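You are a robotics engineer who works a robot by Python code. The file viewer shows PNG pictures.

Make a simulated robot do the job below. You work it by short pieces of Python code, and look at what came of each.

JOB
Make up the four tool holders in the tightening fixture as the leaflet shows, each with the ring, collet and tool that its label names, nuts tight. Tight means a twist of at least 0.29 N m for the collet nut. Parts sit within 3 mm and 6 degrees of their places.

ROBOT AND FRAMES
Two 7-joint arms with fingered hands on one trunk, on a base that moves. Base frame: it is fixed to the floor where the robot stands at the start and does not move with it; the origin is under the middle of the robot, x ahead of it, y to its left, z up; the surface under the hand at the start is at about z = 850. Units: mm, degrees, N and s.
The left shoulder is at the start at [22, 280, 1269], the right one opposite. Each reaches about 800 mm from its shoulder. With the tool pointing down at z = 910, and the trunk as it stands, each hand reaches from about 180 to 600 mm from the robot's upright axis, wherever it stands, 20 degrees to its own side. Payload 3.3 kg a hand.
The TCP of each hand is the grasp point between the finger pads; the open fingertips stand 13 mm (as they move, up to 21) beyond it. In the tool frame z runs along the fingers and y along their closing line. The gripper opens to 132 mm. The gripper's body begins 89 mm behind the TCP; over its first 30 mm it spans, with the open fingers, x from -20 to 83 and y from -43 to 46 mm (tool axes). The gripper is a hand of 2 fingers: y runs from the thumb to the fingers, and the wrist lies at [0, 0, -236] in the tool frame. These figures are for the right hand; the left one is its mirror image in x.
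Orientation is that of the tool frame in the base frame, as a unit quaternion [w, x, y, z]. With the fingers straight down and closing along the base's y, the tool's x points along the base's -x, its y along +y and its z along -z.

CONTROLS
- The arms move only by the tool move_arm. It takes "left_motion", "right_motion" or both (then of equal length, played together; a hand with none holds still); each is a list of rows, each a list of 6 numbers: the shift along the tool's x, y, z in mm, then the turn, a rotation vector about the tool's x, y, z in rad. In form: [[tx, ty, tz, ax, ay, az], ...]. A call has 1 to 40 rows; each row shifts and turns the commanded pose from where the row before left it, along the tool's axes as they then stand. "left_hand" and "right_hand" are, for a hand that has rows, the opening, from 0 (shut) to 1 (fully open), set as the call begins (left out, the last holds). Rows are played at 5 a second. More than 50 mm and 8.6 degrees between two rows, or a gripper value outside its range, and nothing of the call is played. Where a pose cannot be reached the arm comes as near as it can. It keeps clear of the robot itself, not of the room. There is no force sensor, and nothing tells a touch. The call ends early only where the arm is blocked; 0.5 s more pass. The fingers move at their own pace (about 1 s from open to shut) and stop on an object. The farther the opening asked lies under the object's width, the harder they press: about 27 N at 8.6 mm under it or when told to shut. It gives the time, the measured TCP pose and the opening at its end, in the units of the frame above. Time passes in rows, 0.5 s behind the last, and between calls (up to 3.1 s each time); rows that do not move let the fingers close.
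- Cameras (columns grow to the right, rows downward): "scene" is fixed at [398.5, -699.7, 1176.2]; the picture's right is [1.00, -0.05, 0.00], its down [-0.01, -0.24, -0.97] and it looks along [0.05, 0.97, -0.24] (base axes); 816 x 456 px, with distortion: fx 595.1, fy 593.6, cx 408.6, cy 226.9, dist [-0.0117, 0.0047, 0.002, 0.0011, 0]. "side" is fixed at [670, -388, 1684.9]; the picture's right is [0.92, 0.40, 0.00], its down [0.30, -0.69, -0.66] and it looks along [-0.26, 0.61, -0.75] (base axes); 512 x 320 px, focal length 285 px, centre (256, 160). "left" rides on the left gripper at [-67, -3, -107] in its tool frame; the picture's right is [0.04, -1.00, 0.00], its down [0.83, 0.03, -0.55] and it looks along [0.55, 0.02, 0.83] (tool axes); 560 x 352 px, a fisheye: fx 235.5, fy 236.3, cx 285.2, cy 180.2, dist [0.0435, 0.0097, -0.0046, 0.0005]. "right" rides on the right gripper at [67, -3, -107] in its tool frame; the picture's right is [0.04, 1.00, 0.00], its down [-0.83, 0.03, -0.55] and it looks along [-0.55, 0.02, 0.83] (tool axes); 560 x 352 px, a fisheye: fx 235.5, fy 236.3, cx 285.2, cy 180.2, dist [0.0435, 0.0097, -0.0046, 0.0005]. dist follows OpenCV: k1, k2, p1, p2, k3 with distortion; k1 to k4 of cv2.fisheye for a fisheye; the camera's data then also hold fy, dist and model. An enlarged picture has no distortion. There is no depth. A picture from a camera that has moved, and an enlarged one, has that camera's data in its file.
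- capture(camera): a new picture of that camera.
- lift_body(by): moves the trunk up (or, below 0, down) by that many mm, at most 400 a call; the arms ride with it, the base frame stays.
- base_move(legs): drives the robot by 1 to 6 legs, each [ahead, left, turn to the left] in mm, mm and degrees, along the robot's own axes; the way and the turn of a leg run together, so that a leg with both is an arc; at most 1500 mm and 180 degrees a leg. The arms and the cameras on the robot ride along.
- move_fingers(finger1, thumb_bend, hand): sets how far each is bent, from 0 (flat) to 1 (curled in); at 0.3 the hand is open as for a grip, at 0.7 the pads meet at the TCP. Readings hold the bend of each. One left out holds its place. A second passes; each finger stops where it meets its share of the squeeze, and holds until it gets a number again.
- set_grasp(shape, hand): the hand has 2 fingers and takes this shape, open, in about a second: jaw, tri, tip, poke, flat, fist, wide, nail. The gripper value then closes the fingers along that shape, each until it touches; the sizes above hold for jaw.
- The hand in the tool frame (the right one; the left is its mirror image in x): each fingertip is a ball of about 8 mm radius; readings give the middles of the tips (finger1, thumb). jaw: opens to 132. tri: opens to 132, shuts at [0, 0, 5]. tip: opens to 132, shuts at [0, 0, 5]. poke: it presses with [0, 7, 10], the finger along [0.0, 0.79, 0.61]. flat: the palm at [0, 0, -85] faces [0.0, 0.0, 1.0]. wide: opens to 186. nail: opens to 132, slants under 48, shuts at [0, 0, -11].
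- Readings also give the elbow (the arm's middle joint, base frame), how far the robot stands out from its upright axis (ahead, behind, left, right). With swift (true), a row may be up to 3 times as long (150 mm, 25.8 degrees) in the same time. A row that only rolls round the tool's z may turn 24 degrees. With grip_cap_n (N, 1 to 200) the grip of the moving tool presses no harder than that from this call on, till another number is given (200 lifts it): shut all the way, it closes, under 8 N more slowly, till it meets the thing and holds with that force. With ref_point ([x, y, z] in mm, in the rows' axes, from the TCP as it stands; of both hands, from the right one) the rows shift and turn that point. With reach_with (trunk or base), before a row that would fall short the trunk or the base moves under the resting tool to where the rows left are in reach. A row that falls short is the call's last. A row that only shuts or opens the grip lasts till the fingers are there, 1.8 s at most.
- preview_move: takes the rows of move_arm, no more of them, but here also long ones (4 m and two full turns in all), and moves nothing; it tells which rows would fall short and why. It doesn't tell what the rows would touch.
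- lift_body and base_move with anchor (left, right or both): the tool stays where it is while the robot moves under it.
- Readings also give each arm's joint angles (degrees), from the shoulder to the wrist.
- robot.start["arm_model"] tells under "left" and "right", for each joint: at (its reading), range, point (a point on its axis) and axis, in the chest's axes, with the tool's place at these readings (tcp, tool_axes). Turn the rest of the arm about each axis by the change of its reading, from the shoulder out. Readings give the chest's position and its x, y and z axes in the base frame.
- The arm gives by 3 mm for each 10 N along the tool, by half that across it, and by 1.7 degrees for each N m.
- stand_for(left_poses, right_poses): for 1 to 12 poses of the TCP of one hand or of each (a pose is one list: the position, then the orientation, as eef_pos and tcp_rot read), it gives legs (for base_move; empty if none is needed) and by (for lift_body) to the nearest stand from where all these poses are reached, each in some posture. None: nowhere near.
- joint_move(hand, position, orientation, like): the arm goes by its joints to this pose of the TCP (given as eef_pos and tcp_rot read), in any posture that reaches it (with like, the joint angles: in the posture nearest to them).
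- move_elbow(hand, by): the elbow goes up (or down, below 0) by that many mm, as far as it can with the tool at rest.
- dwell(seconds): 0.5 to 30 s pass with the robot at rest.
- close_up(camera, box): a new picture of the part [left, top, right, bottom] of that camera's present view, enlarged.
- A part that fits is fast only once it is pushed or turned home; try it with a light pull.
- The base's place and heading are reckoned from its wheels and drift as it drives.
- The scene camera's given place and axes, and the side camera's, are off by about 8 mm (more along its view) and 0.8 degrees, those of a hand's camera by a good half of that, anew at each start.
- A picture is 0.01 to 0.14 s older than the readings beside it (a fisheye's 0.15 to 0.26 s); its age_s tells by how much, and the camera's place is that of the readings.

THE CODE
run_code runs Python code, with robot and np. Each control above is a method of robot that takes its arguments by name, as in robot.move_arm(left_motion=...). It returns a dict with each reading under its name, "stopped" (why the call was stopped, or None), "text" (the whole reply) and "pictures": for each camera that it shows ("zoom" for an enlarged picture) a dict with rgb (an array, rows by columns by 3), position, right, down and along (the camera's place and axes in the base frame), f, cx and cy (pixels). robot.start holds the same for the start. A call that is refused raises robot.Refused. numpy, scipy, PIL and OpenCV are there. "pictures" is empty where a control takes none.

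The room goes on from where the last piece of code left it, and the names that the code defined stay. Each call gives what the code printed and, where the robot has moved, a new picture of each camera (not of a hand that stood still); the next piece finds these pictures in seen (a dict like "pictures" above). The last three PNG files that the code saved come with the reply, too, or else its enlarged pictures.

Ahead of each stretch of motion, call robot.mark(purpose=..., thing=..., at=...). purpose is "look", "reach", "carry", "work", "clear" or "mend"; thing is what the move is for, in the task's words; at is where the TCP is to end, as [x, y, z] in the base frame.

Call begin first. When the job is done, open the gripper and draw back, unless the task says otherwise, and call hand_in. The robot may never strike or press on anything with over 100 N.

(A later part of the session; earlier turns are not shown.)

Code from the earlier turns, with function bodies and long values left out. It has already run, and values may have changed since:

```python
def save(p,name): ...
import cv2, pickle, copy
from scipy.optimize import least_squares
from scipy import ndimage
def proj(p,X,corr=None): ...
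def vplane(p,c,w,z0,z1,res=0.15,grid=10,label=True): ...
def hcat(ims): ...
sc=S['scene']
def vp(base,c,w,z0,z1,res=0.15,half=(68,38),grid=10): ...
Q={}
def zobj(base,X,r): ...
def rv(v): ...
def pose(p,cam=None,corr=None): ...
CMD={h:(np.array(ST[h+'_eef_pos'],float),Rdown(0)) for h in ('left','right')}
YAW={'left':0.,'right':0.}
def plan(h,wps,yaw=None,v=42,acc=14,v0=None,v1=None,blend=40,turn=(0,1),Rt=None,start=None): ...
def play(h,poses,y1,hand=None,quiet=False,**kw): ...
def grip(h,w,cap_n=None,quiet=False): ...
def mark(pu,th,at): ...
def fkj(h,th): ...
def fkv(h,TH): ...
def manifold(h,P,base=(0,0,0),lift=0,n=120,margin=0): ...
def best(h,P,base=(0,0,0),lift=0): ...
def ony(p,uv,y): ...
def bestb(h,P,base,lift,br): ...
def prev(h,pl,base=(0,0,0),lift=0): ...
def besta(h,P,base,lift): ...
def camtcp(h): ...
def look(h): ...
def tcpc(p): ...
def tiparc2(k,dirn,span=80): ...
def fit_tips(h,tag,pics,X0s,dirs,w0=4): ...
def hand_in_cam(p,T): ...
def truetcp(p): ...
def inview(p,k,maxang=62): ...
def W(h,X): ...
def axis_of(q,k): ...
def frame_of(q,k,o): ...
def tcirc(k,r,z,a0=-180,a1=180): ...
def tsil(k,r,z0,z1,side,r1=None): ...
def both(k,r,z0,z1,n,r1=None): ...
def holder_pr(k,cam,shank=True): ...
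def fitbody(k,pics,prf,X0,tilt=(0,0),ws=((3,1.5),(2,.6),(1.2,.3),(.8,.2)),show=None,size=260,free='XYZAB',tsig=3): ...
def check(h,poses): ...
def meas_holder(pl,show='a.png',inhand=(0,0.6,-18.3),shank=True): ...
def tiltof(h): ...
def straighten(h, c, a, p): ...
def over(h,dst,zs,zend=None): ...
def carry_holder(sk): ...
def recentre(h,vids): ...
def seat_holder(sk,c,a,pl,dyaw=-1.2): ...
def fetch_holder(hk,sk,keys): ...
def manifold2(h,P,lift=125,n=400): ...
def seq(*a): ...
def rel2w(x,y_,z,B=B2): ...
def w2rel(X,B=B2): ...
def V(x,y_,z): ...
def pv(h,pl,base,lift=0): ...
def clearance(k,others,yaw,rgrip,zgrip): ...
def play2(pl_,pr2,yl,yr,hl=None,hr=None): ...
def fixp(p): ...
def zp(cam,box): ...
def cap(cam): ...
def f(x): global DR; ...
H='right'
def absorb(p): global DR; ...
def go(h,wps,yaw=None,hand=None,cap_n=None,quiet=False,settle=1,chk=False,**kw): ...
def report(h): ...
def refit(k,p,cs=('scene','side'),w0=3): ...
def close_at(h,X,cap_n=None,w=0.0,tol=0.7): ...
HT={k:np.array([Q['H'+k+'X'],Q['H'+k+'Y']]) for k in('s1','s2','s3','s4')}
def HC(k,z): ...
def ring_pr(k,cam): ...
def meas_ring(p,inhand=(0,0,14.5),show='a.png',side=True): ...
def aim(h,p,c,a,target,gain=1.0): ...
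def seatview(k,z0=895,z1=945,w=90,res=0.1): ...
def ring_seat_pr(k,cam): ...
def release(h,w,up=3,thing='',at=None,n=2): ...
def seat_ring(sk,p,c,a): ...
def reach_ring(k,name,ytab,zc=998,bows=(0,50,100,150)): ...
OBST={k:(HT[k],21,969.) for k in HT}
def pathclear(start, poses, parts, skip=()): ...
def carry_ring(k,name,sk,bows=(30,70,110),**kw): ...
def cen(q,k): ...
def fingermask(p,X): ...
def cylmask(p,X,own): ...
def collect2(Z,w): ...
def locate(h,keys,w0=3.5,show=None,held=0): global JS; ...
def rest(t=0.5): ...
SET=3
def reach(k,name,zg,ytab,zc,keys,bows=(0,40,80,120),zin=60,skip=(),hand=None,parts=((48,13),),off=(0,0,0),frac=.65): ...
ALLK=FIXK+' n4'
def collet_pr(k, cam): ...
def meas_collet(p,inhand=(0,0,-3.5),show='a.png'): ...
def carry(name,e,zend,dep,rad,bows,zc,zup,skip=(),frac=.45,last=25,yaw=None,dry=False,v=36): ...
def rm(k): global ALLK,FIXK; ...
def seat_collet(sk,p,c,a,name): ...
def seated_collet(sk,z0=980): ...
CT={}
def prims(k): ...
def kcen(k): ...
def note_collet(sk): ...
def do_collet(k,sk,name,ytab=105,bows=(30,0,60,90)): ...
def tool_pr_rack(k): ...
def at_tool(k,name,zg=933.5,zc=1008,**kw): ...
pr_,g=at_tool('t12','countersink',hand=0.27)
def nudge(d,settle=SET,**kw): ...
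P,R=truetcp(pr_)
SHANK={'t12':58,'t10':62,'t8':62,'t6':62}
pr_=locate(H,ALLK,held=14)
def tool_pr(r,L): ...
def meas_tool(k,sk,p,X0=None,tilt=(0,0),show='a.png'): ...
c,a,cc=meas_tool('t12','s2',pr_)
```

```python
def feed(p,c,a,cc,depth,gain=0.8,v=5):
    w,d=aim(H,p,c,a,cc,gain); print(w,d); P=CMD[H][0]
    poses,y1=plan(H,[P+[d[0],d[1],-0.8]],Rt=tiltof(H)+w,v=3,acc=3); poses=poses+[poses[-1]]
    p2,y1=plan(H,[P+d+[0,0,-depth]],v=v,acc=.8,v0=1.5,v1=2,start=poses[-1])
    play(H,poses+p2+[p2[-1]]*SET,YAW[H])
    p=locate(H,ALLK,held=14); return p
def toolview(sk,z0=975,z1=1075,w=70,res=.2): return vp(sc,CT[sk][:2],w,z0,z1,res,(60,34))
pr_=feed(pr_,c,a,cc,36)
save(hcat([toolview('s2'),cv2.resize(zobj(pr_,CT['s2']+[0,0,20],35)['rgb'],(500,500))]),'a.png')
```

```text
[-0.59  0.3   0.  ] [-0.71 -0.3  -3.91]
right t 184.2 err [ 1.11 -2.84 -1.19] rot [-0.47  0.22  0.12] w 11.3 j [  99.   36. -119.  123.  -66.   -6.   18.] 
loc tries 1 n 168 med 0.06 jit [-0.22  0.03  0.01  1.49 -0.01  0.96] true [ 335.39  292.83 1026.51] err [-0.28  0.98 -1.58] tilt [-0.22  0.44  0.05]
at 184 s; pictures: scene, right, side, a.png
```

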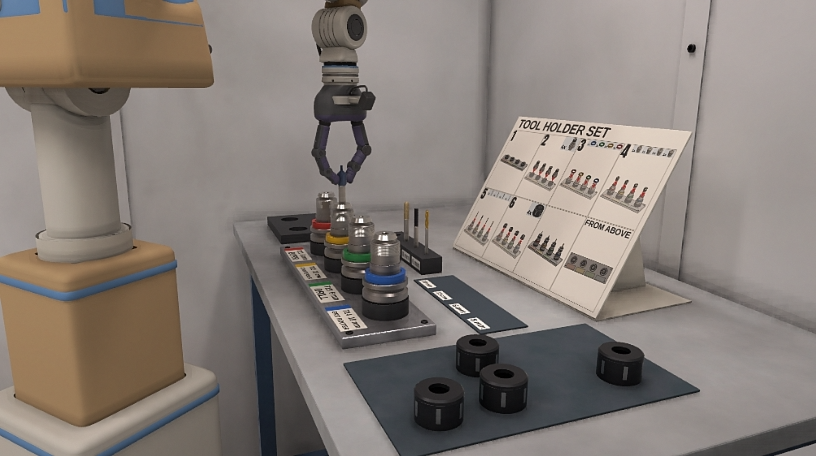

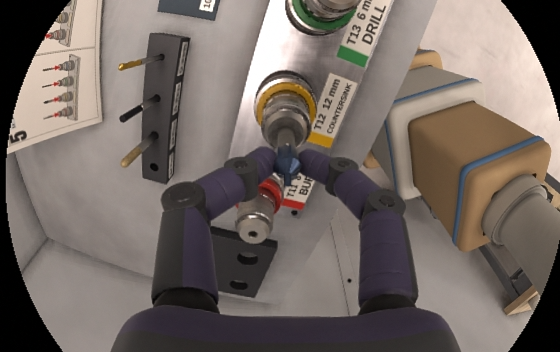

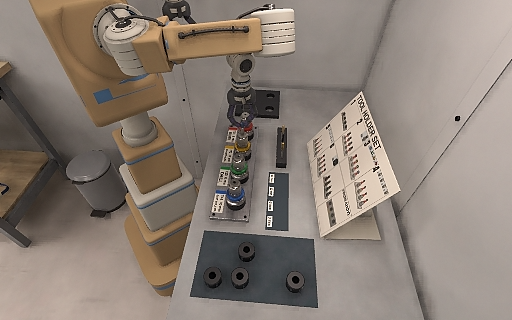

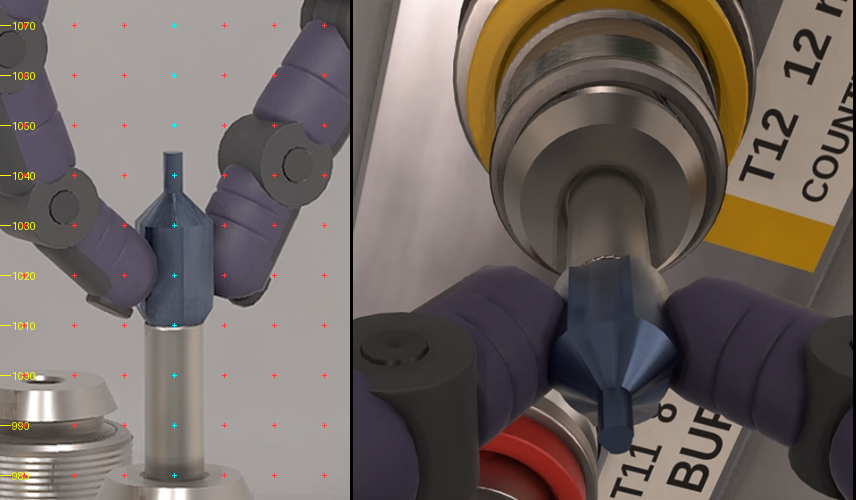

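```python
mark('work','countersink',np.r_[CT['s2'][:2],1010])
P=CMD[H][0]; go(H,[P+[0,0,-13]],v=3.5,acc=2,settle=SET)
pr_=locate(H,ALLK,held=14)
save(hcat([toolview('s2',975,1055)]),'a.png')
```

```text
right t 185.9 err [ 0.21 -3.63 -1.69] rot [-0.47  0.22  0.12] w 11.3 j [  97.   36. -120.  122.  -65.   -8.   17.] 
loc tries 1 n 169 med 0.05 jit [-0.28  0.11  0.06  0.74  0.49  1.  ] true [ 335.42  292.33 1013.68] err [-0.25  0.49 -1.41] tilt [-0.21  0.48  0.06]
at 186 s; pictures: scene, right, side, a.png
```

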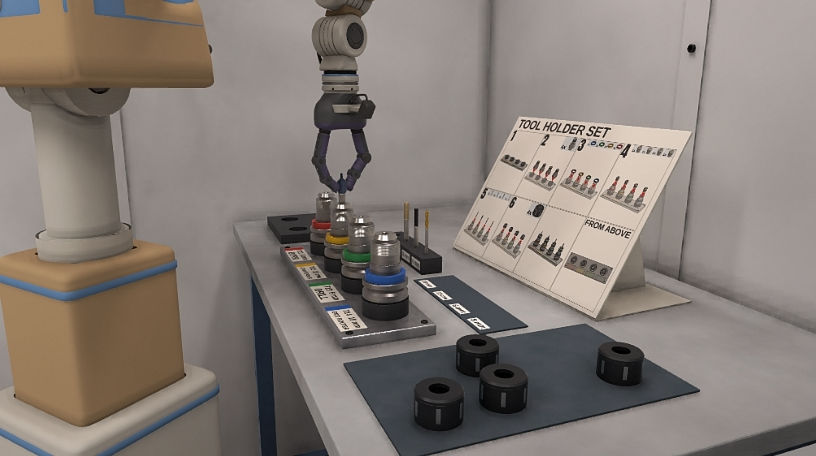

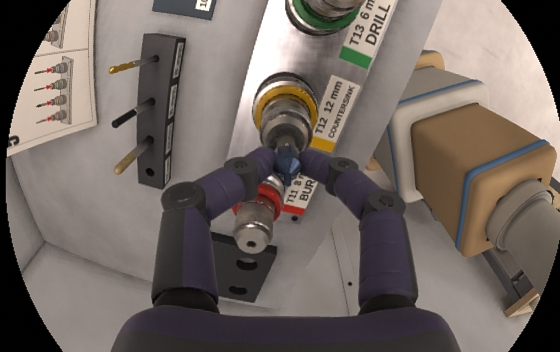

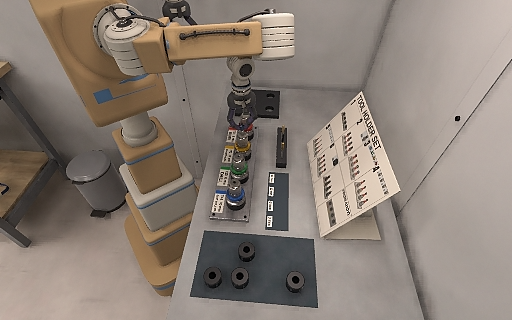

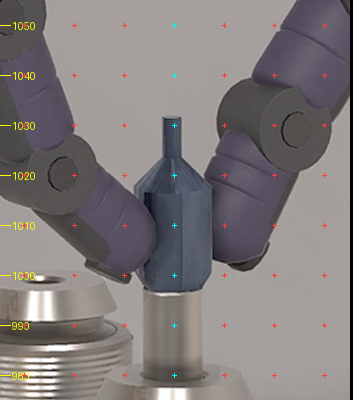

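```python
P=CMD[H][0]; go(H,[P+[0,0,-10]],v=3,acc=2,settle=SET)
pr_=locate(H,ALLK,held=14)
z=zp('scene',[522,222,572,268])['rgb']
save(hcat([toolview('s2',975,1055),cv2.resize(z,None,fx=1.3,fy=1.3,interpolation=cv2.INTER_CUBIC)]),'a.png')
```

```text
right t 187.6 err [ 1.51 -4.04  1.31] rot [-0.37  0.17  0.12] w 11.4 j [  95.   35. -120.  121.  -65.   -9.   16.] 
loc tries 1 n 167 med 0.06 jit [-0.21  0.13  0.    1.05 -0.08  1.38] true [ 335.43  292.87 1005.69] err [-0.24  1.02  0.6 ] tilt [-0.13  0.43  0.07]
at 188 s; pictures: scene, right, side, a.png
```

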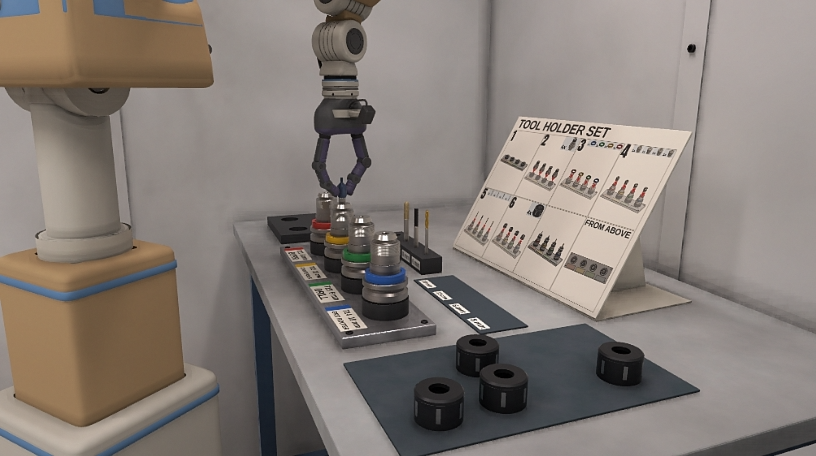

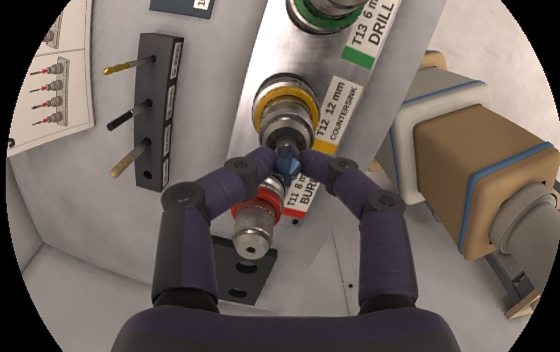

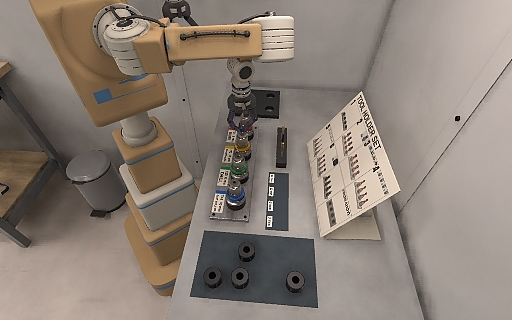

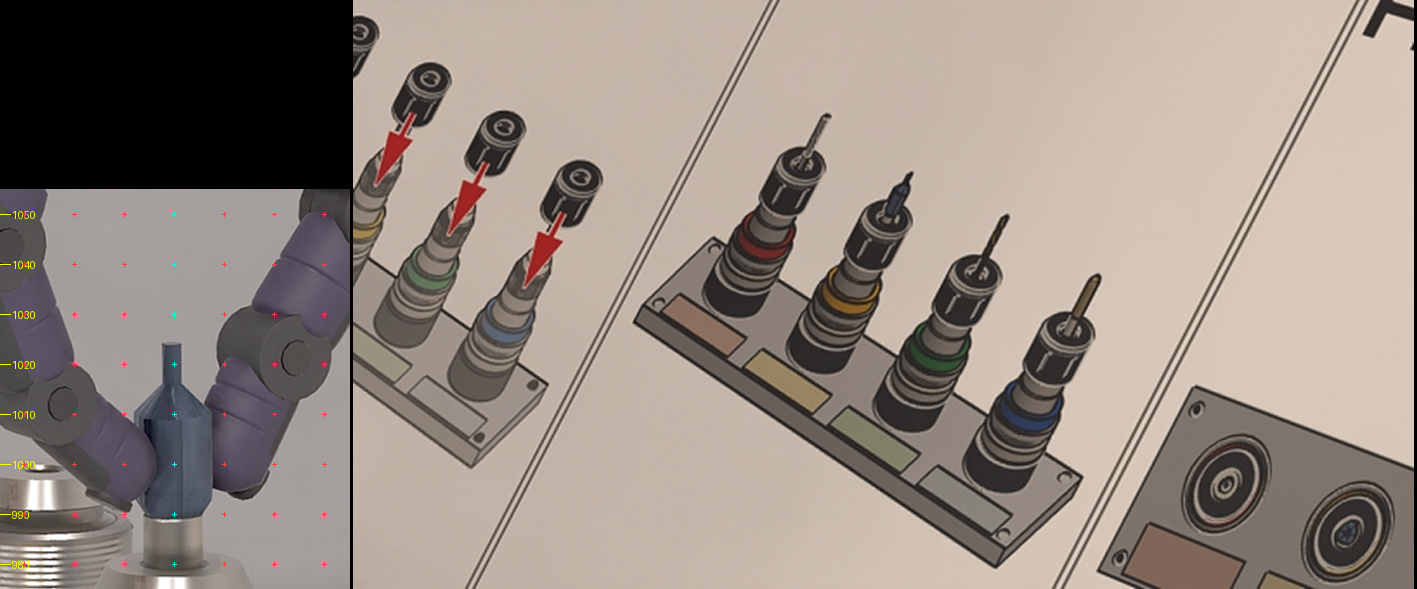

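```python
LEN={'t12':100,'t10':108,'t8':104,'t6':111}
def tool_done(k,sk,name):
    release(H,0.27,2,name,n=3); OBST['T'+sk]=(HT[sk],8,924+LEN[k])
tool_done('t12','s2','countersink')
pr_,g=at_tool('t8','burr',zc=1048)
```

```text
bow 0 (10.7, 'Ts2')
right t 192.1 err [ 0.03 -4.22 -1.1 ] rot [-0.46  0.19  0.12] w 37.2 j [  85.   28. -126.   70.  -53.    8.  -19.] 
loc tries 1 n 140 med 0.08 jit [-0.05  0.16  0.09  0.98 -0.28  0.43] true [465.54 374.79 932.47] err [-0.84  0.46 -1.63] tilt [-0.5   0.38  0.02]
T [466.1  373.67 851.  ] slope% [-0.03  0.23] sd [0.17 0.19 0.35 0.43] med {'scene': 0.08, 'right': 0.09}
grip at [466.08 373.84 928.5 ] off [ 1.09  0.08 -1.03] list [466.07 374.04]
at 192 s; pictures: scene, right, side, a.png
```

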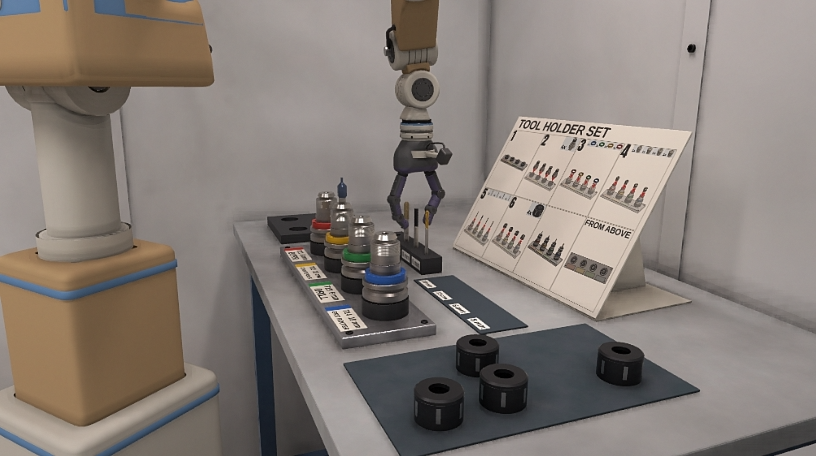

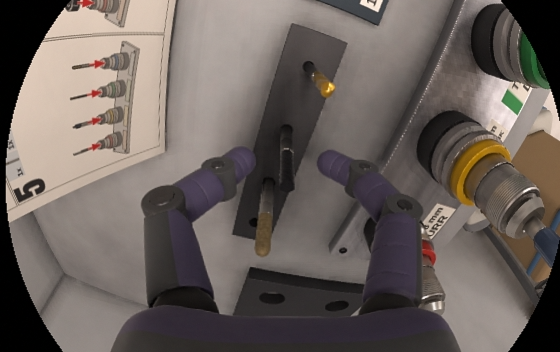

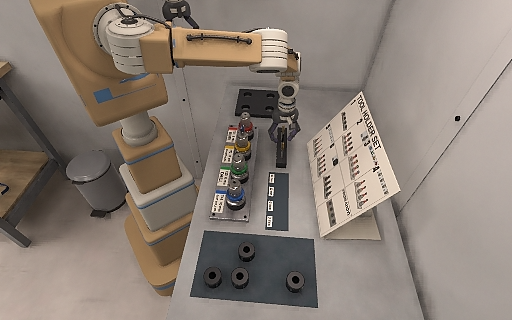

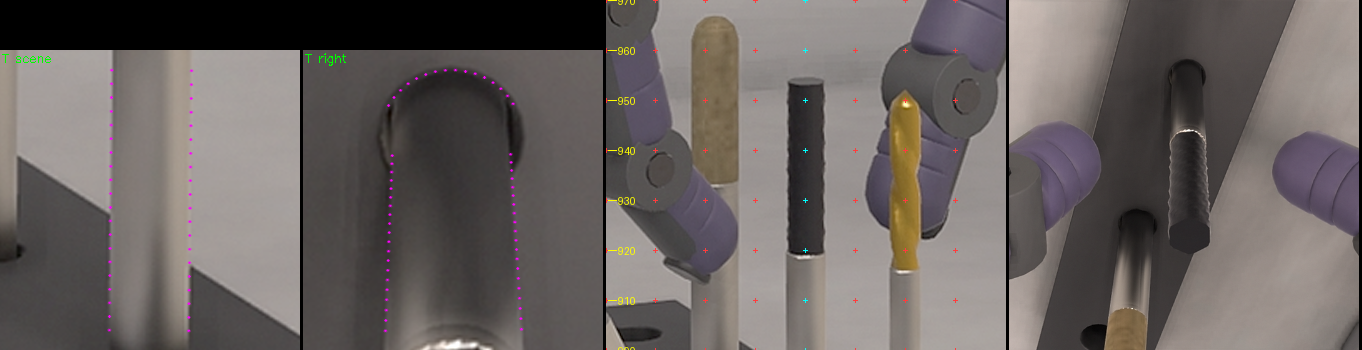

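```python
def take_tool(k,sk,name,p,g,capn,bows=(0,20,-20),**kw):
    d=g-truetcp(p)[0]
    if np.linalg.norm(d[:2])>.45: nudge(d,settle=0)
    grip(H,0.0,cap_n=capn); rm(k)
    carry(name,np.r_[CT[sk][:2],1068]+[.3,-.9,0],1006,84,7,bows,1076,125,frac=.4,last=20,v=30,**kw)
    p=locate(H,ALLK,held=14); return (p,)+meas_tool(k,sk,p,truetcp(p)[0]+truetcp(p)[1]@[0,0,82.3])
pr_,c,a,cc=take_tool('t8','s1','burr',pr_,g,15)
```

```text
right t 194.6 err [ 0.58 -4.97 -1.83] rot [-0.46  0.19  0.12] w 5.9 j [  86.   28. -126.   70.  -53.    8.  -19.] 
bow 0 (4.0, 's1')
right t 198.5 err [-0.5 -1.8 -2.5] rot [-0.61  0.15  0.12] w 5.9 j [ 101.   18. -111.  103.  -71.    6.   18.] 
loc tries 1 n 125 med 0.05 jit [-0.03  0.04  0.    1.13  0.28  0.91] true [ 298.84  397.36 1066.02] err [-1.04  1.67 -1.98] tilt [-0.45  0.38  0.04]
T [299.76 398.77 983.25] slope% [-0.13 -1.05] sd [0.06 0.08 0.08 0.2  0.35] med {'scene': 0.06, 'right': 0.02}
Cs1 [299.67 396.6  979.92] slope% [0. 0.] sd [0.08 0.08 0.07] med {'scene': 0.03, 'right': 0.02}
in hand [-0.72 -1.46 82.77] tip - bore [0.1  2.18 3.33]
at 199 s; pictures: scene, right, side, a.png
```

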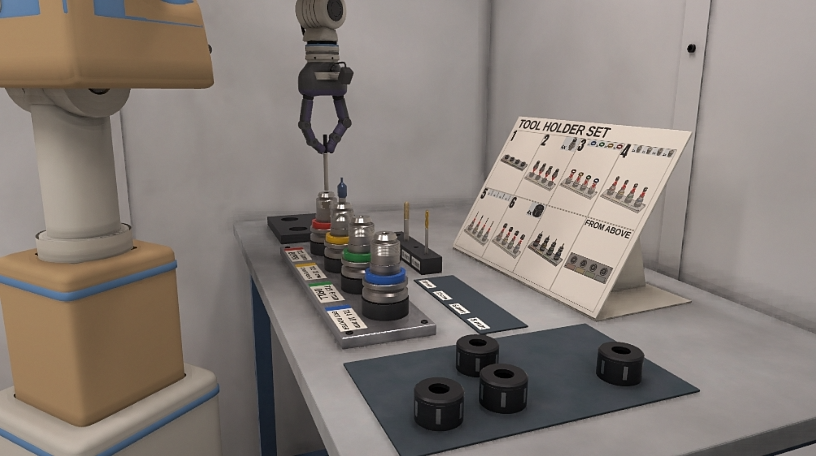

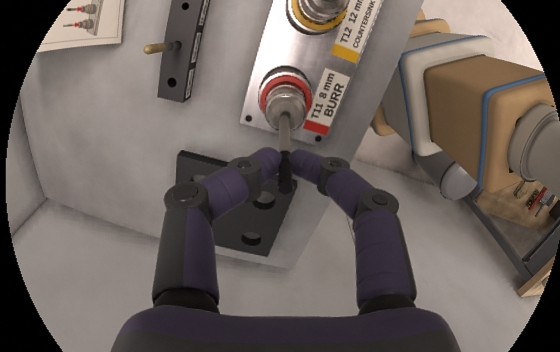

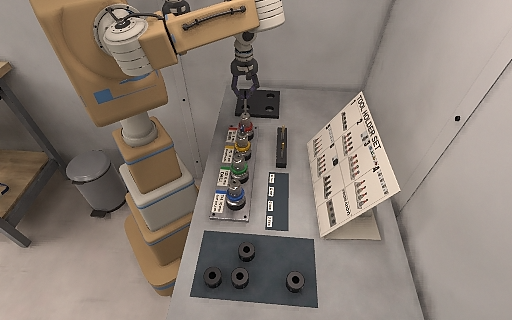

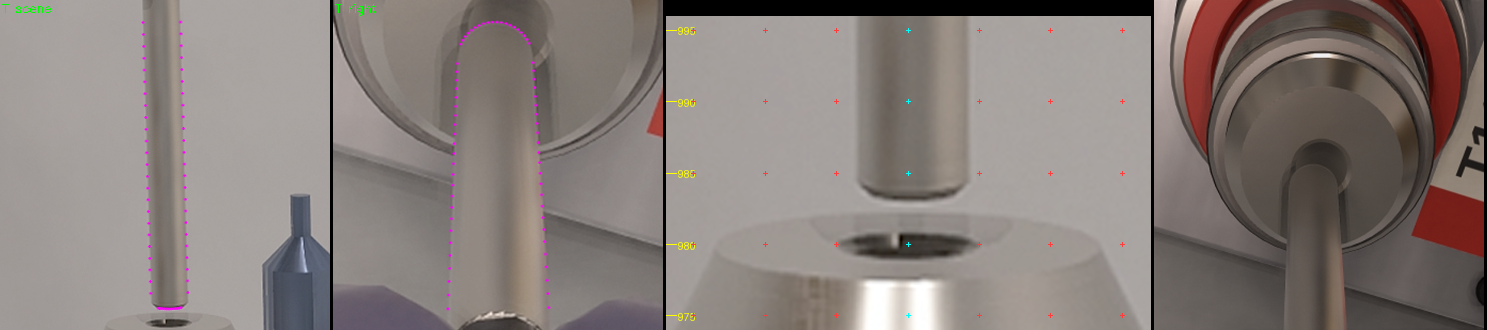

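```python
def feed(p,c,a,cc,depth,gain=0.8,v=7):
    w,d=aim(H,p,c,a,cc,gain); print(w,d); P=CMD[H][0]
    poses,y1=plan(H,[P+[d[0],d[1],-0.5]],Rt=tiltof(H)+w,v=3,acc=3); poses=poses+[poses[-1]]
    p2,y1=plan(H,[P+d+[0,0,-depth]],v=v,acc=.8,v0=1.2,v1=1.5,start=poses[-1])
    play(H,poses+p2+[p2[-1]]*SET,YAW[H])
    return locate(H,ALLK,held=14)
pr_=feed(pr_,c,a,cc,58.5)
save(hcat([toolview('s1',975,1055),cv2.resize(zobj(pr_,CT['s1']+[0,0,20],35)['rgb'],(400,400))]),'a.png')
```

```text
[-0.48  0.06  0.  ] [-0.01 -1.48 -3.32]
right t 202.6 err [-0.01 -4.42 -0.68] rot [-0.28  0.3   0.12] w 4.9 j [  94.   17. -116.   98.  -65.    0.   14.] 
loc tries 1 n 97 med 0.05 jit [-0.08  0.03 -0.06  2.93  0.99  1.63] true [ 299.24  395.58 1006.12] err [-0.63  1.37 -0.06] tilt [-0.08  0.35  0.05]
at 203 s; pictures: scene, right, side, a.png
```

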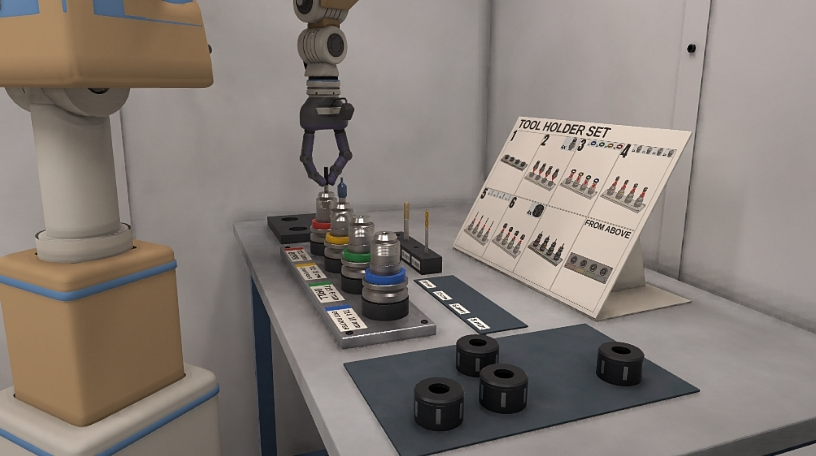

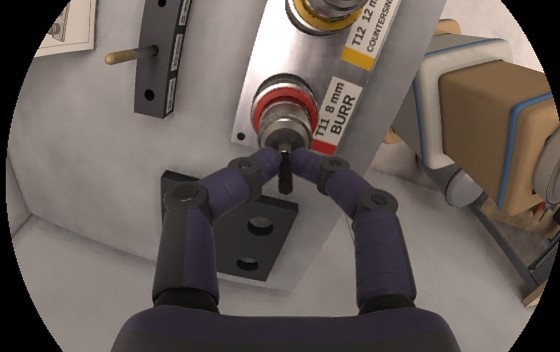

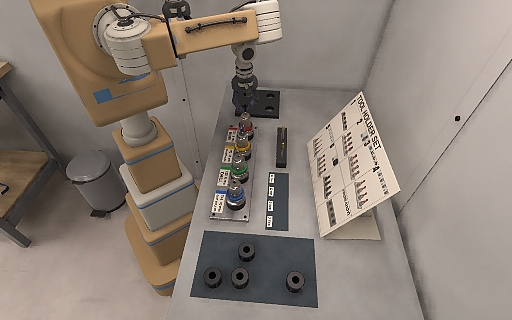

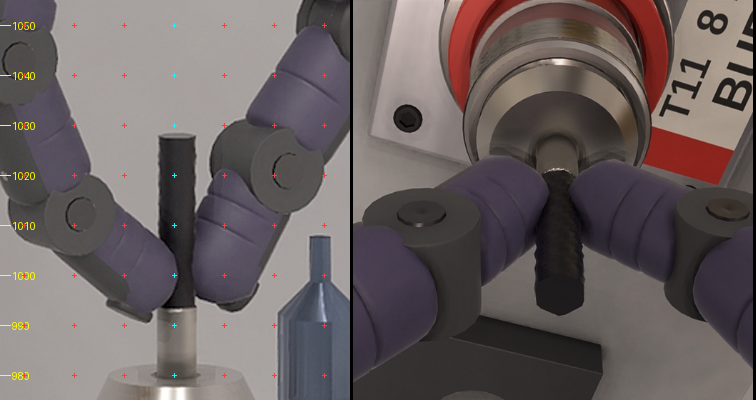

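```python
tool_done('t8','s1','burr')
pr_,g=at_tool('t6','drill',zg=928.5,zc=1052,hand=0.22)
```

```text
bow 0 (11.0, 'Ts1')
right t 207.6 err [ 0.2  -3.71 -1.3 ] rot [-0.15  0.29  0.02] w 28.2 j [  86.   37. -127.   79.  -51.    3.  -21.] 
loc tries 1 n 115 med 0.06 jit [-0.24  0.04  0.09  1.64  1.4   1.33] true [482.19 326.66 926.95] err [-0.17 -0.15 -2.15] tilt [-0.22  0.44 -0.01]
T [482.15 326.02 851.  ] slope% [-0.2  0.2] sd [0.18 0.2  0.38 0.44] med {'scene': 0.09, 'right': 0.16}
grip at [482.01 326.16 923.5 ] off [ 0.31  0.42 -1.55] list [482.05 326.5 ]
at 208 s; pictures: scene, right, side, a.png
```

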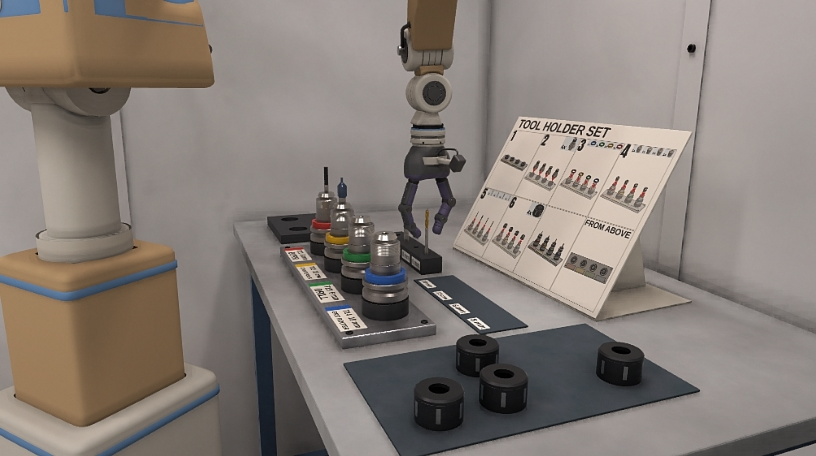

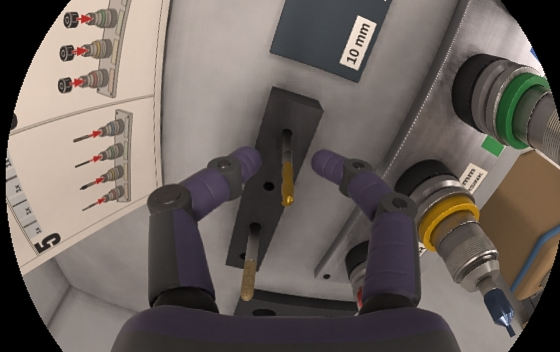

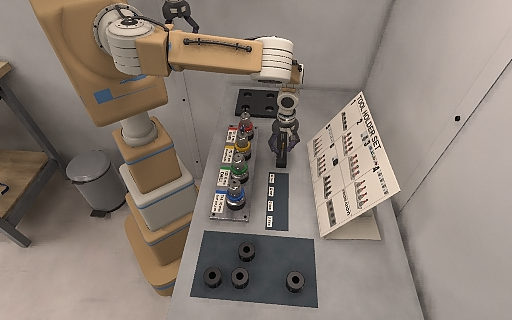

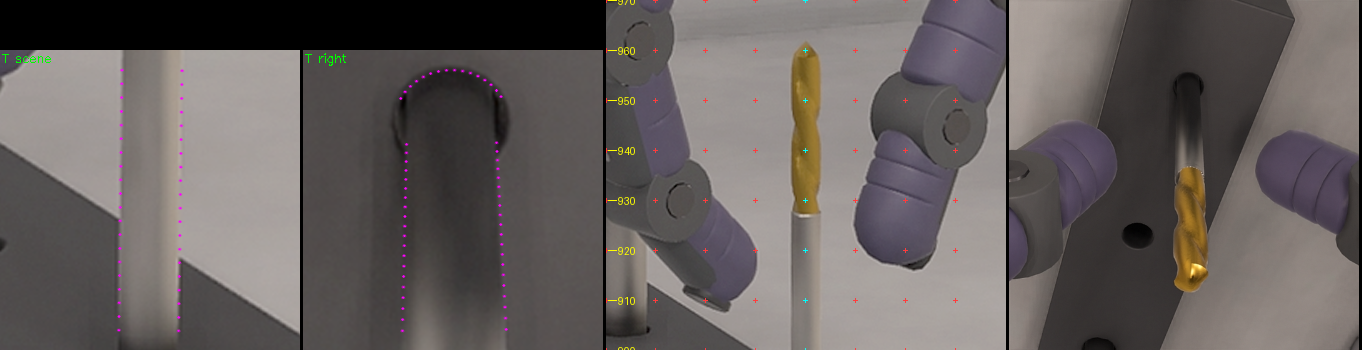

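```python
grip(H,0.0,cap_n=13); rm('t6')
carry('drill',np.r_[CT['s3'][:2],1061.5]+[.3,-.7,0],1001,78,5,(0,20,-20),1069,120,frac=.4,last=20,v=30)
pr_=locate(H,ALLK,held=12); P,R=truetcp(pr_); c,a,cc=meas_tool('t6','s3',pr_,P+R@[0,0,76.8])
```

```text
right t 209.3 err [-0.3 -3.3 -1.3] rot [-0.3   0.24  0.02] w 1.6 j [  86.   37. -127.   79.  -51.    3.  -21.] 
bow 0 (3.5, 's3')
right t 213.0 err [ 2.51 -3.07 -0.7 ] rot [-0.15  0.29  0.02] w 1.9 j [ 108.   60. -122.  144.  -74.   -8.   14.] 
loc tries 1 n 190 med 0.07 jit [-0.06  0.07 -0.05  1.58  0.65  1.91] true [ 370.35  188.5  1061.28] err [-0.23  1.51 -0.22] tilt [-0.27  0.41  0.12]
T [372.7  189.98 985.86] slope% [-4.75  3.14] sd [0.08 0.09 0.09 0.26 0.4 ] med {'scene': 0.1, 'right': 0.09}
Cs3 [370.35 187.72 980.26] slope% [0. 0.] sd [0.07 0.08 0.08] med {'scene': 0.05, 'right': 0.04}
in hand [ 0.25 -2.6  75.43] tip - bore [2.35 2.27 5.59]
at 213 s; pictures: scene, right, side, a.png
```

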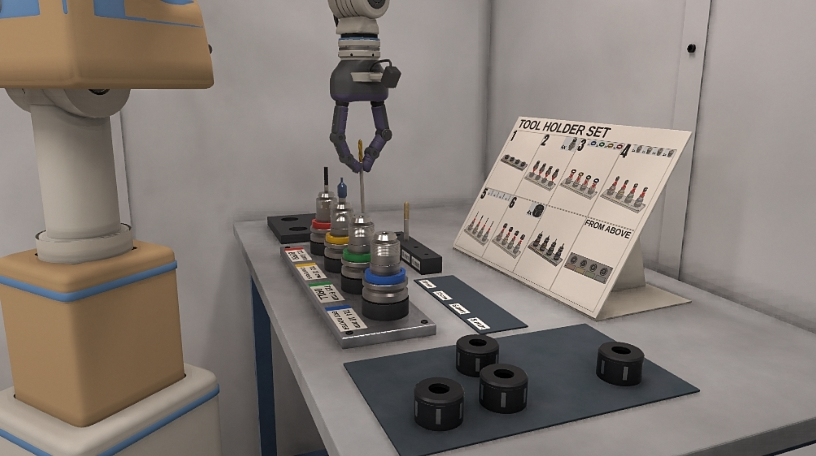

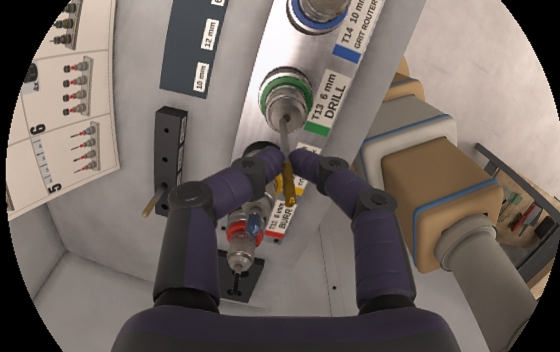

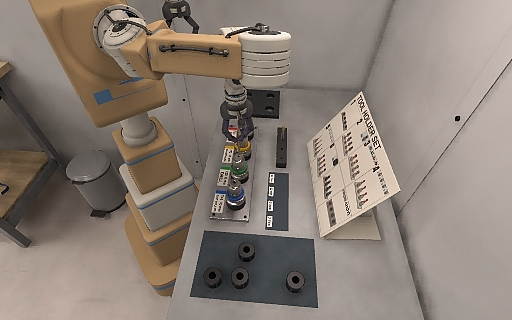

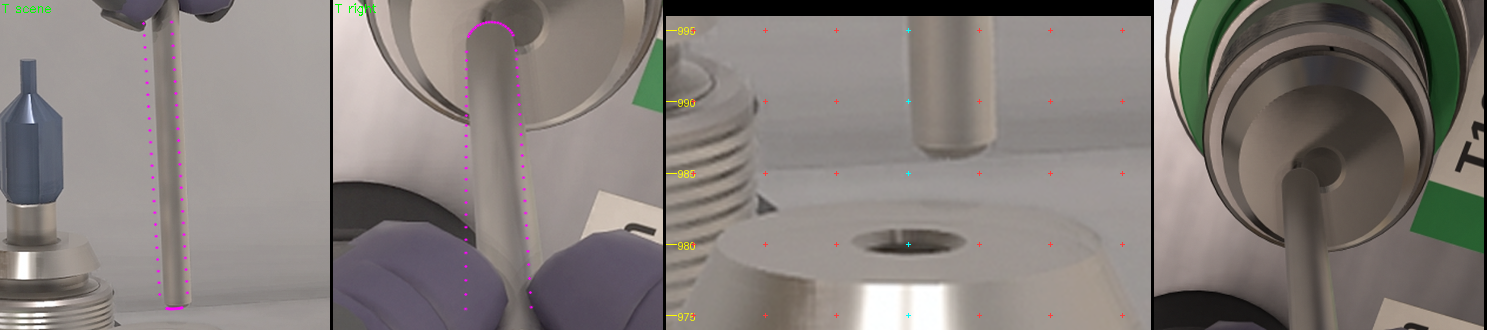

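```python
SHANK['t6']=50
c,a,cc=meas_tool('t6','s3',pr_,np.array([373.5,189.5,986.5]),(-3,0))
```

```text
T [372.76 189.92 985.87] slope% [-5.44  5.29] sd [0.08 0.09 0.1  0.35 0.61] med {'scene': 0.17, 'right': 0.14}
Cs3 [370.41 187.73 980.25] slope% [0. 0.] sd [0.07 0.08 0.08] med {'scene': 0.04, 'right': 0.06}
in hand [ 0.33 -2.61 75.42] tip - bore [2.35 2.19 5.61]
at 213 s; pictures: a.png
```

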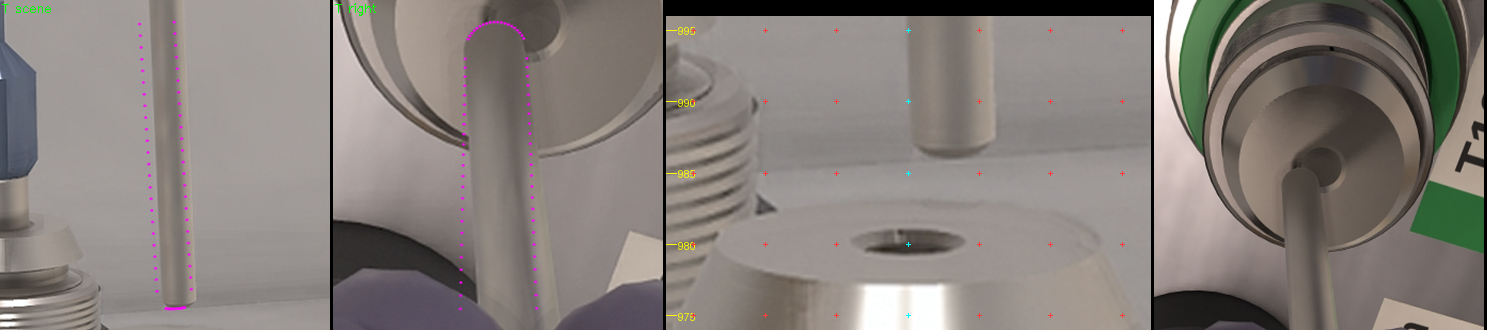

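```python
def stretch(im):
    f_=im.astype(np.float32); lo,hi=np.percentile(f_,[2,99.5]); return np.clip((f_-lo)/(hi-lo)*255,0,255).astype(np.uint8)
m=proj(sc,np.array([372,189,1040.]))[0]; psw=zp('scene',[*(m-[75,42]),*(m+[75,42])])
ph=zobj(pr_,np.array([372,189,1040.]),50)
v1=vplane(psw,cc,30,978,1100,0.14,0)
def ticks(im,step=50):
    im=im.copy()
    for x in range(0,im.shape[1],step): cv2.line(im,(x,0),(x,6),(255,255,0)); cv2.putText(im,str(x),(x+2,16),0,.35,(255,255,0))
    for y_ in range(0,im.shape[0],step): cv2.line(im,(0,y_),(6,y_),(255,255,0)); cv2.putText(im,str(y_),(8,y_+4),0,.35,(255,255,0))
    return im
save(hcat([ticks(stretch(v1)),ticks(cv2.resize(stretch(ph['rgb']),None,fx=1.55,fy=1.55,interpolation=cv2.INTER_CUBIC))]),'a.png')
for z in (990,1000,1010,1020,1030,1040,1075,1085):
    row=v1[int((1100-z)/.14)-4:int((1100-z)/.14)+5].astype(float).mean(0); gr=np.linalg.norm(ndimage.gaussian_filter1d(row,1.5,axis=0,order=1),axis=1)
    from scipy.signal import find_peaks
    pk,_=find_peaks(gr,height=.8); print(z,[(round((i-(len(gr)-1)/2)*.14,2),round(gr[i],1)) for i in pk if abs(i-len(gr)/2)<70])
```

```text
990 [(np.float64(-9.59), np.float64(0.9)), (np.float64(-0.07), np.float64(5.4)), (np.float64(0.63), np.float64(1.3)), (np.float64(1.33), np.float64(1.5)), (np.float64(2.17), np.float64(2.4)), (np.float64(2.87), np.float64(2.5)), (np.float64(4.55), np.float64(4.7)), (np.float64(5.39), np.float64(5.5)), (np.float64(5.95), np.float64(9.0)), (np.float64(6.51), np.float64(1.8))]
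1000 [(np.float64(-1.05), np.float64(1.5)), (np.float64(-0.35), np.float64(15.1)), (np.float64(1.89), np.float64(1.9)), (np.float64(3.99), np.float64(4.9)), (np.float64(4.41), np.float64(4.8)), (np.float64(5.25), np.float64(4.7)), (np.float64(5.81), np.float64(2.8))]
1010 [(np.float64(-0.63), np.float64(16.2)), (np.float64(-0.07), np.float64(1.5)), (np.float64(0.77), np.float64(0.9)), (np.float64(1.75), np.float64(2.7)), (np.float64(3.43), np.float64(5.1)), (np.float64(3.99), np.float64(5.3)), (np.float64(4.83), np.float64(4.8))]
1020 [(np.float64(-1.61), np.float64(1.1)), (np.float64(-0.91), np.float64(15.8)), (np.float64(0.49), np.float64(0.8)), (np.float64(1.47), np.float64(2.3)), (np.float64(3.57), np.float64(5.4)), (np.float64(4.69), np.float64(5.8)), (np.float64(5.25), np.float64(2.0))]
1030 [(np.float64(-1.89), np.float64(1.2)), (np.float64(-1.33), np.float64(14.1)), (np.float64(0.91), np.float64(2.4)), (np.float64(3.01), np.float64(5.4)), (np.float64(4.41), np.float64(6.2)), (np.float64(4.97), np.float64(2.3))]
1040 [(np.float64(-2.17), np.float64(1.2)), (np.float64(-1.61), np.float64(16.2)), (np.float64(0.63), np.float64(1.6)), (np.float64(3.15), np.float64(5.5)), (np.float64(3.99), np.float64(6.0))]
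1075 [(np.float64(-3.29), np.float64(2.5)), (np.float64(-2.73), np.float64(37.7)), (np.float64(-1.61), np.float64(5.8)), (np.float64(-1.05), np.float64(9.9)), (np.float64(0.63), np.float64(5.7)), (np.float64(1.61), np.float64(1.0)), (np.float64(3.29), np.float64(34.0)), (np.float64(3.85), np.float64(2.4)), (np.float64(5.81), np.float64(52.8)), (np.float64(6.51), np.float64(15.9)), (np.float64(7.35), np.float64(1.2)), (np.float64(8.47), np.float64(3.4)), (np.float64(9.73), np.float64(0.8))]
1085 [(np.float64(-3.57), np.float64(2.3)), (np.float64(-2.87), np.float64(33.3)), (np.float64(-1.33), np.float64(6.0)), (np.float64(-0.63), np.float64(3.9)), (np.float64(-0.07), np.float64(3.3)), (np.float64(0.63), np.float64(0.9)), (np.float64(1.75), np.float64(2.6)), (np.float64(2.87), np.float64(34.5)), (np.float64(7.49), np.float64(1.1)), (np.float64(8.33), np.float64(19.5)), (np.float64(9.03), np.float64(11.5))]
at 213 s; pictures: a.png
```

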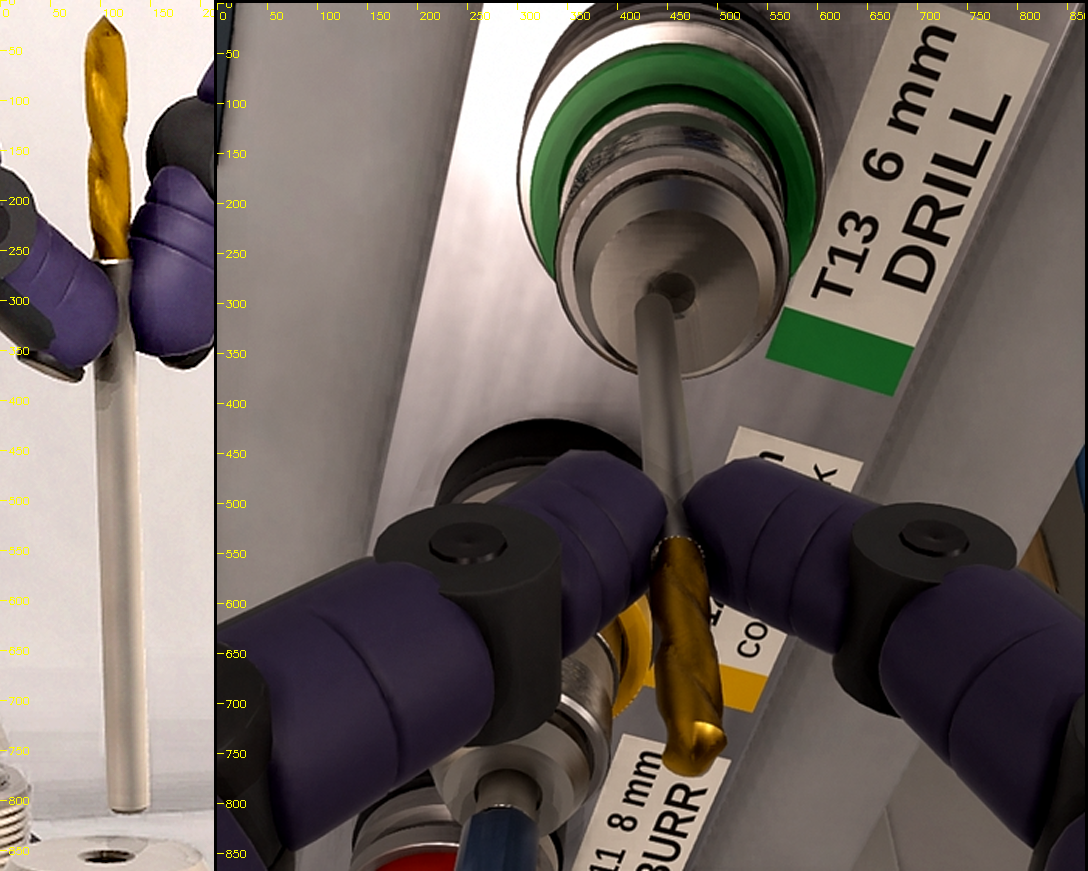

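```python
def vpt(c0,lat,z):
    o,_=pose(sc); d=np.array([c0[0]-o[0],c0[1]-o[1],0.]); d/=np.linalg.norm(d); return np.r_[c0[:2],z]+lat*np.array([d[1],-d[0],0])
def f(x):
    c_=x[:3]; a_=np.array([x[3],x[4],100.]); a_/=np.linalg.norm(a_); r=[]
    for lat,z,L_ in ((3.04,986.6,0),(-0.3,1097.8,111)):
        r+=list((proj(psw,c_+a_*L_)[0]-proj(psw,vpt(cc,lat,z))[0])/(psw['f']/900)/np.array([.1,.2 if L_==0 else 1.]))
    o,_=pose(ph); e1=o-c_; e1-=a_*(e1@a_); e1/=np.linalg.norm(e1)
    for X,uv,sg in ((c_+a_*1+3*e1,(436,292),2),(c_+a_*77+3*e1,(461,533),4),(c_+a_*111,(485,745),10)):
        r+=list((proj(ph,X)[0]*1.55+.27-uv)/sg)
    return np.array(r)
s=least_squares(f,[373.3,189.5,986.5,-3,0]); print(s.x,s.fun)
c,a,ims=fitbody('T',[psw,ph],lambda k,cam:([(tsil(k,3,3,50,sd_),12) for sd_ in(1,-1)]+[(tcirc(k,3,1.0,-65,65),10)] if cam=='right' else [(tsil(k,3,3,55,sd_),12) for sd_ in(1,-1)]+[(tcirc(k,2.2,0,-55,55),8)]),s.x[:3],s.x[3:],ws=((.35,.15),(.3,.12)),size=400,tsig=1,show='a.png'); print(c-cc)
```

```text
[373.29 190.06 986.27  -2.87  -3.34] [-0.93 -0.73 -0.33  0.79 -1.76 -1.5  -1.5  -1.89 -0.8   1.19]
T [373.03 190.05 986.04] slope% [-2.4  -3.43] sd [0.08 0.09 0.09 0.27 0.37] med {'scene': 0.26, 'right': 0.08}
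[2.62 2.32 5.79]
at 213 s; pictures: a.png
```

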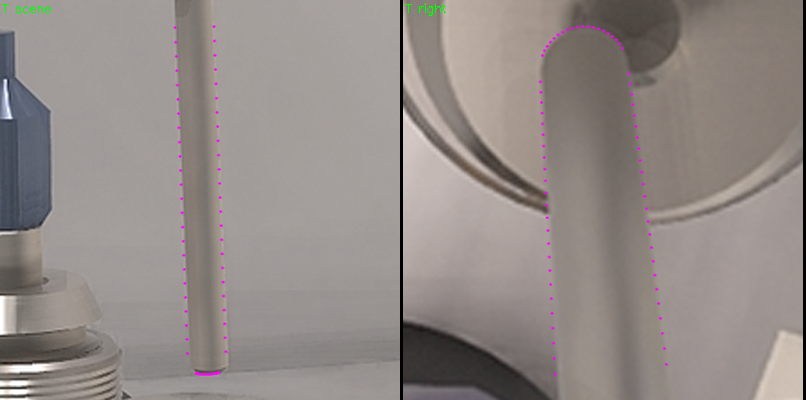

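```python
c=np.array([373.2,190.05,986.2]); a=np.array([-2.8,-3.4,100]); a=a/np.linalg.norm(a)
w,d=aim(H,pr_,c,a,cc+[0,0,2.6]); print(w,d); P=CMD[H][0]
poses=[(P+d*t,rv(w*t)@CMD[H][1]) for t in (.3,.7,1)]
assert check(H,poses)
play(H,poses+[poses[-1]]*SET,YAW[H]); pr_=locate(H,ALLK,held=12)
def drill_look(cc):
    m=proj(sc,cc+[0,0,60])[0]; psw=zp('scene',[*(m-[75,42]),*(m+[75,42])]); v1=vplane(psw,cc,30,978,1100,0.14,0); out=[]
    for z in (990,1010,1030):
        row=v1[int((1100-z)/.14)-4:int((1100-z)/.14)+5].astype(float).mean(0); gr=np.linalg.norm(ndimage.gaussian_filter1d(row,1.5,axis=0,order=1),axis=1)
        pk,_=find_peaks(gr,height=4); out.append((z,[round(float((i-(len(gr)-1)/2)*.14),2) for i in pk if abs(i-len(gr)/2)<50]))
    print(out); return psw,v1
psw,v1=drill_look(cc); ph=zobj(pr_,cc+[0,0,25],36)
c,a,ims=fitbody('T',[psw,ph],lambda k,cam:(both(k,3,3,45,12)+[(tcirc(k,3,1.0,-65,65),10)] if cam=='right' else both(k,3,3,55,12)+[(tcirc(k,2.2,0,-55,55),8)]),cc+[0,0,2.6],(0,0),ws=((.9,.4),(.5,.2),(.3,.12)),size=400,tsig=1); print(c-cc)
save(hcat(ims+[vplane(psw,cc,24,976,1000,0.06,5),cv2.resize(stretch(zobj(pr_,cc,12)['rgb']),(400,400))]),'a.png')
```

```text
[-1.95  1.6   0.  ] [-0.69  0.23 -3.29]
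right t 214.3 err [-0.4  -3.57 -0.31] rot [-0.16  0.13  0.02] w 1.9 j [ 108.   60. -122.  141.  -73.   -5.   12.] 
loc tries 1 n 188 med 0.06 jit [-0.11  0.25 -0.05  1.05  1.53  1.37] true [ 369.43  188.29 1058.4 ] err [-0.46  1.07  0.19] tilt [-0.08  0.38  0.08]
[(990, [-3.43, 1.19, 2.03, 2.59]), (1010, [-3.57, 1.19, 2.03]), (1030, [-3.57, 0.91, 2.03, 2.59])]
T [369.87 187.64 982.96] slope% [-0.18 -0.04] sd [0.06 0.07 0.08 0.24 0.46] med {'scene': 0.11, 'right': 0.01}
[-0.54 -0.09  2.71]
at 214 s; pictures: scene, right, side, a.png
```

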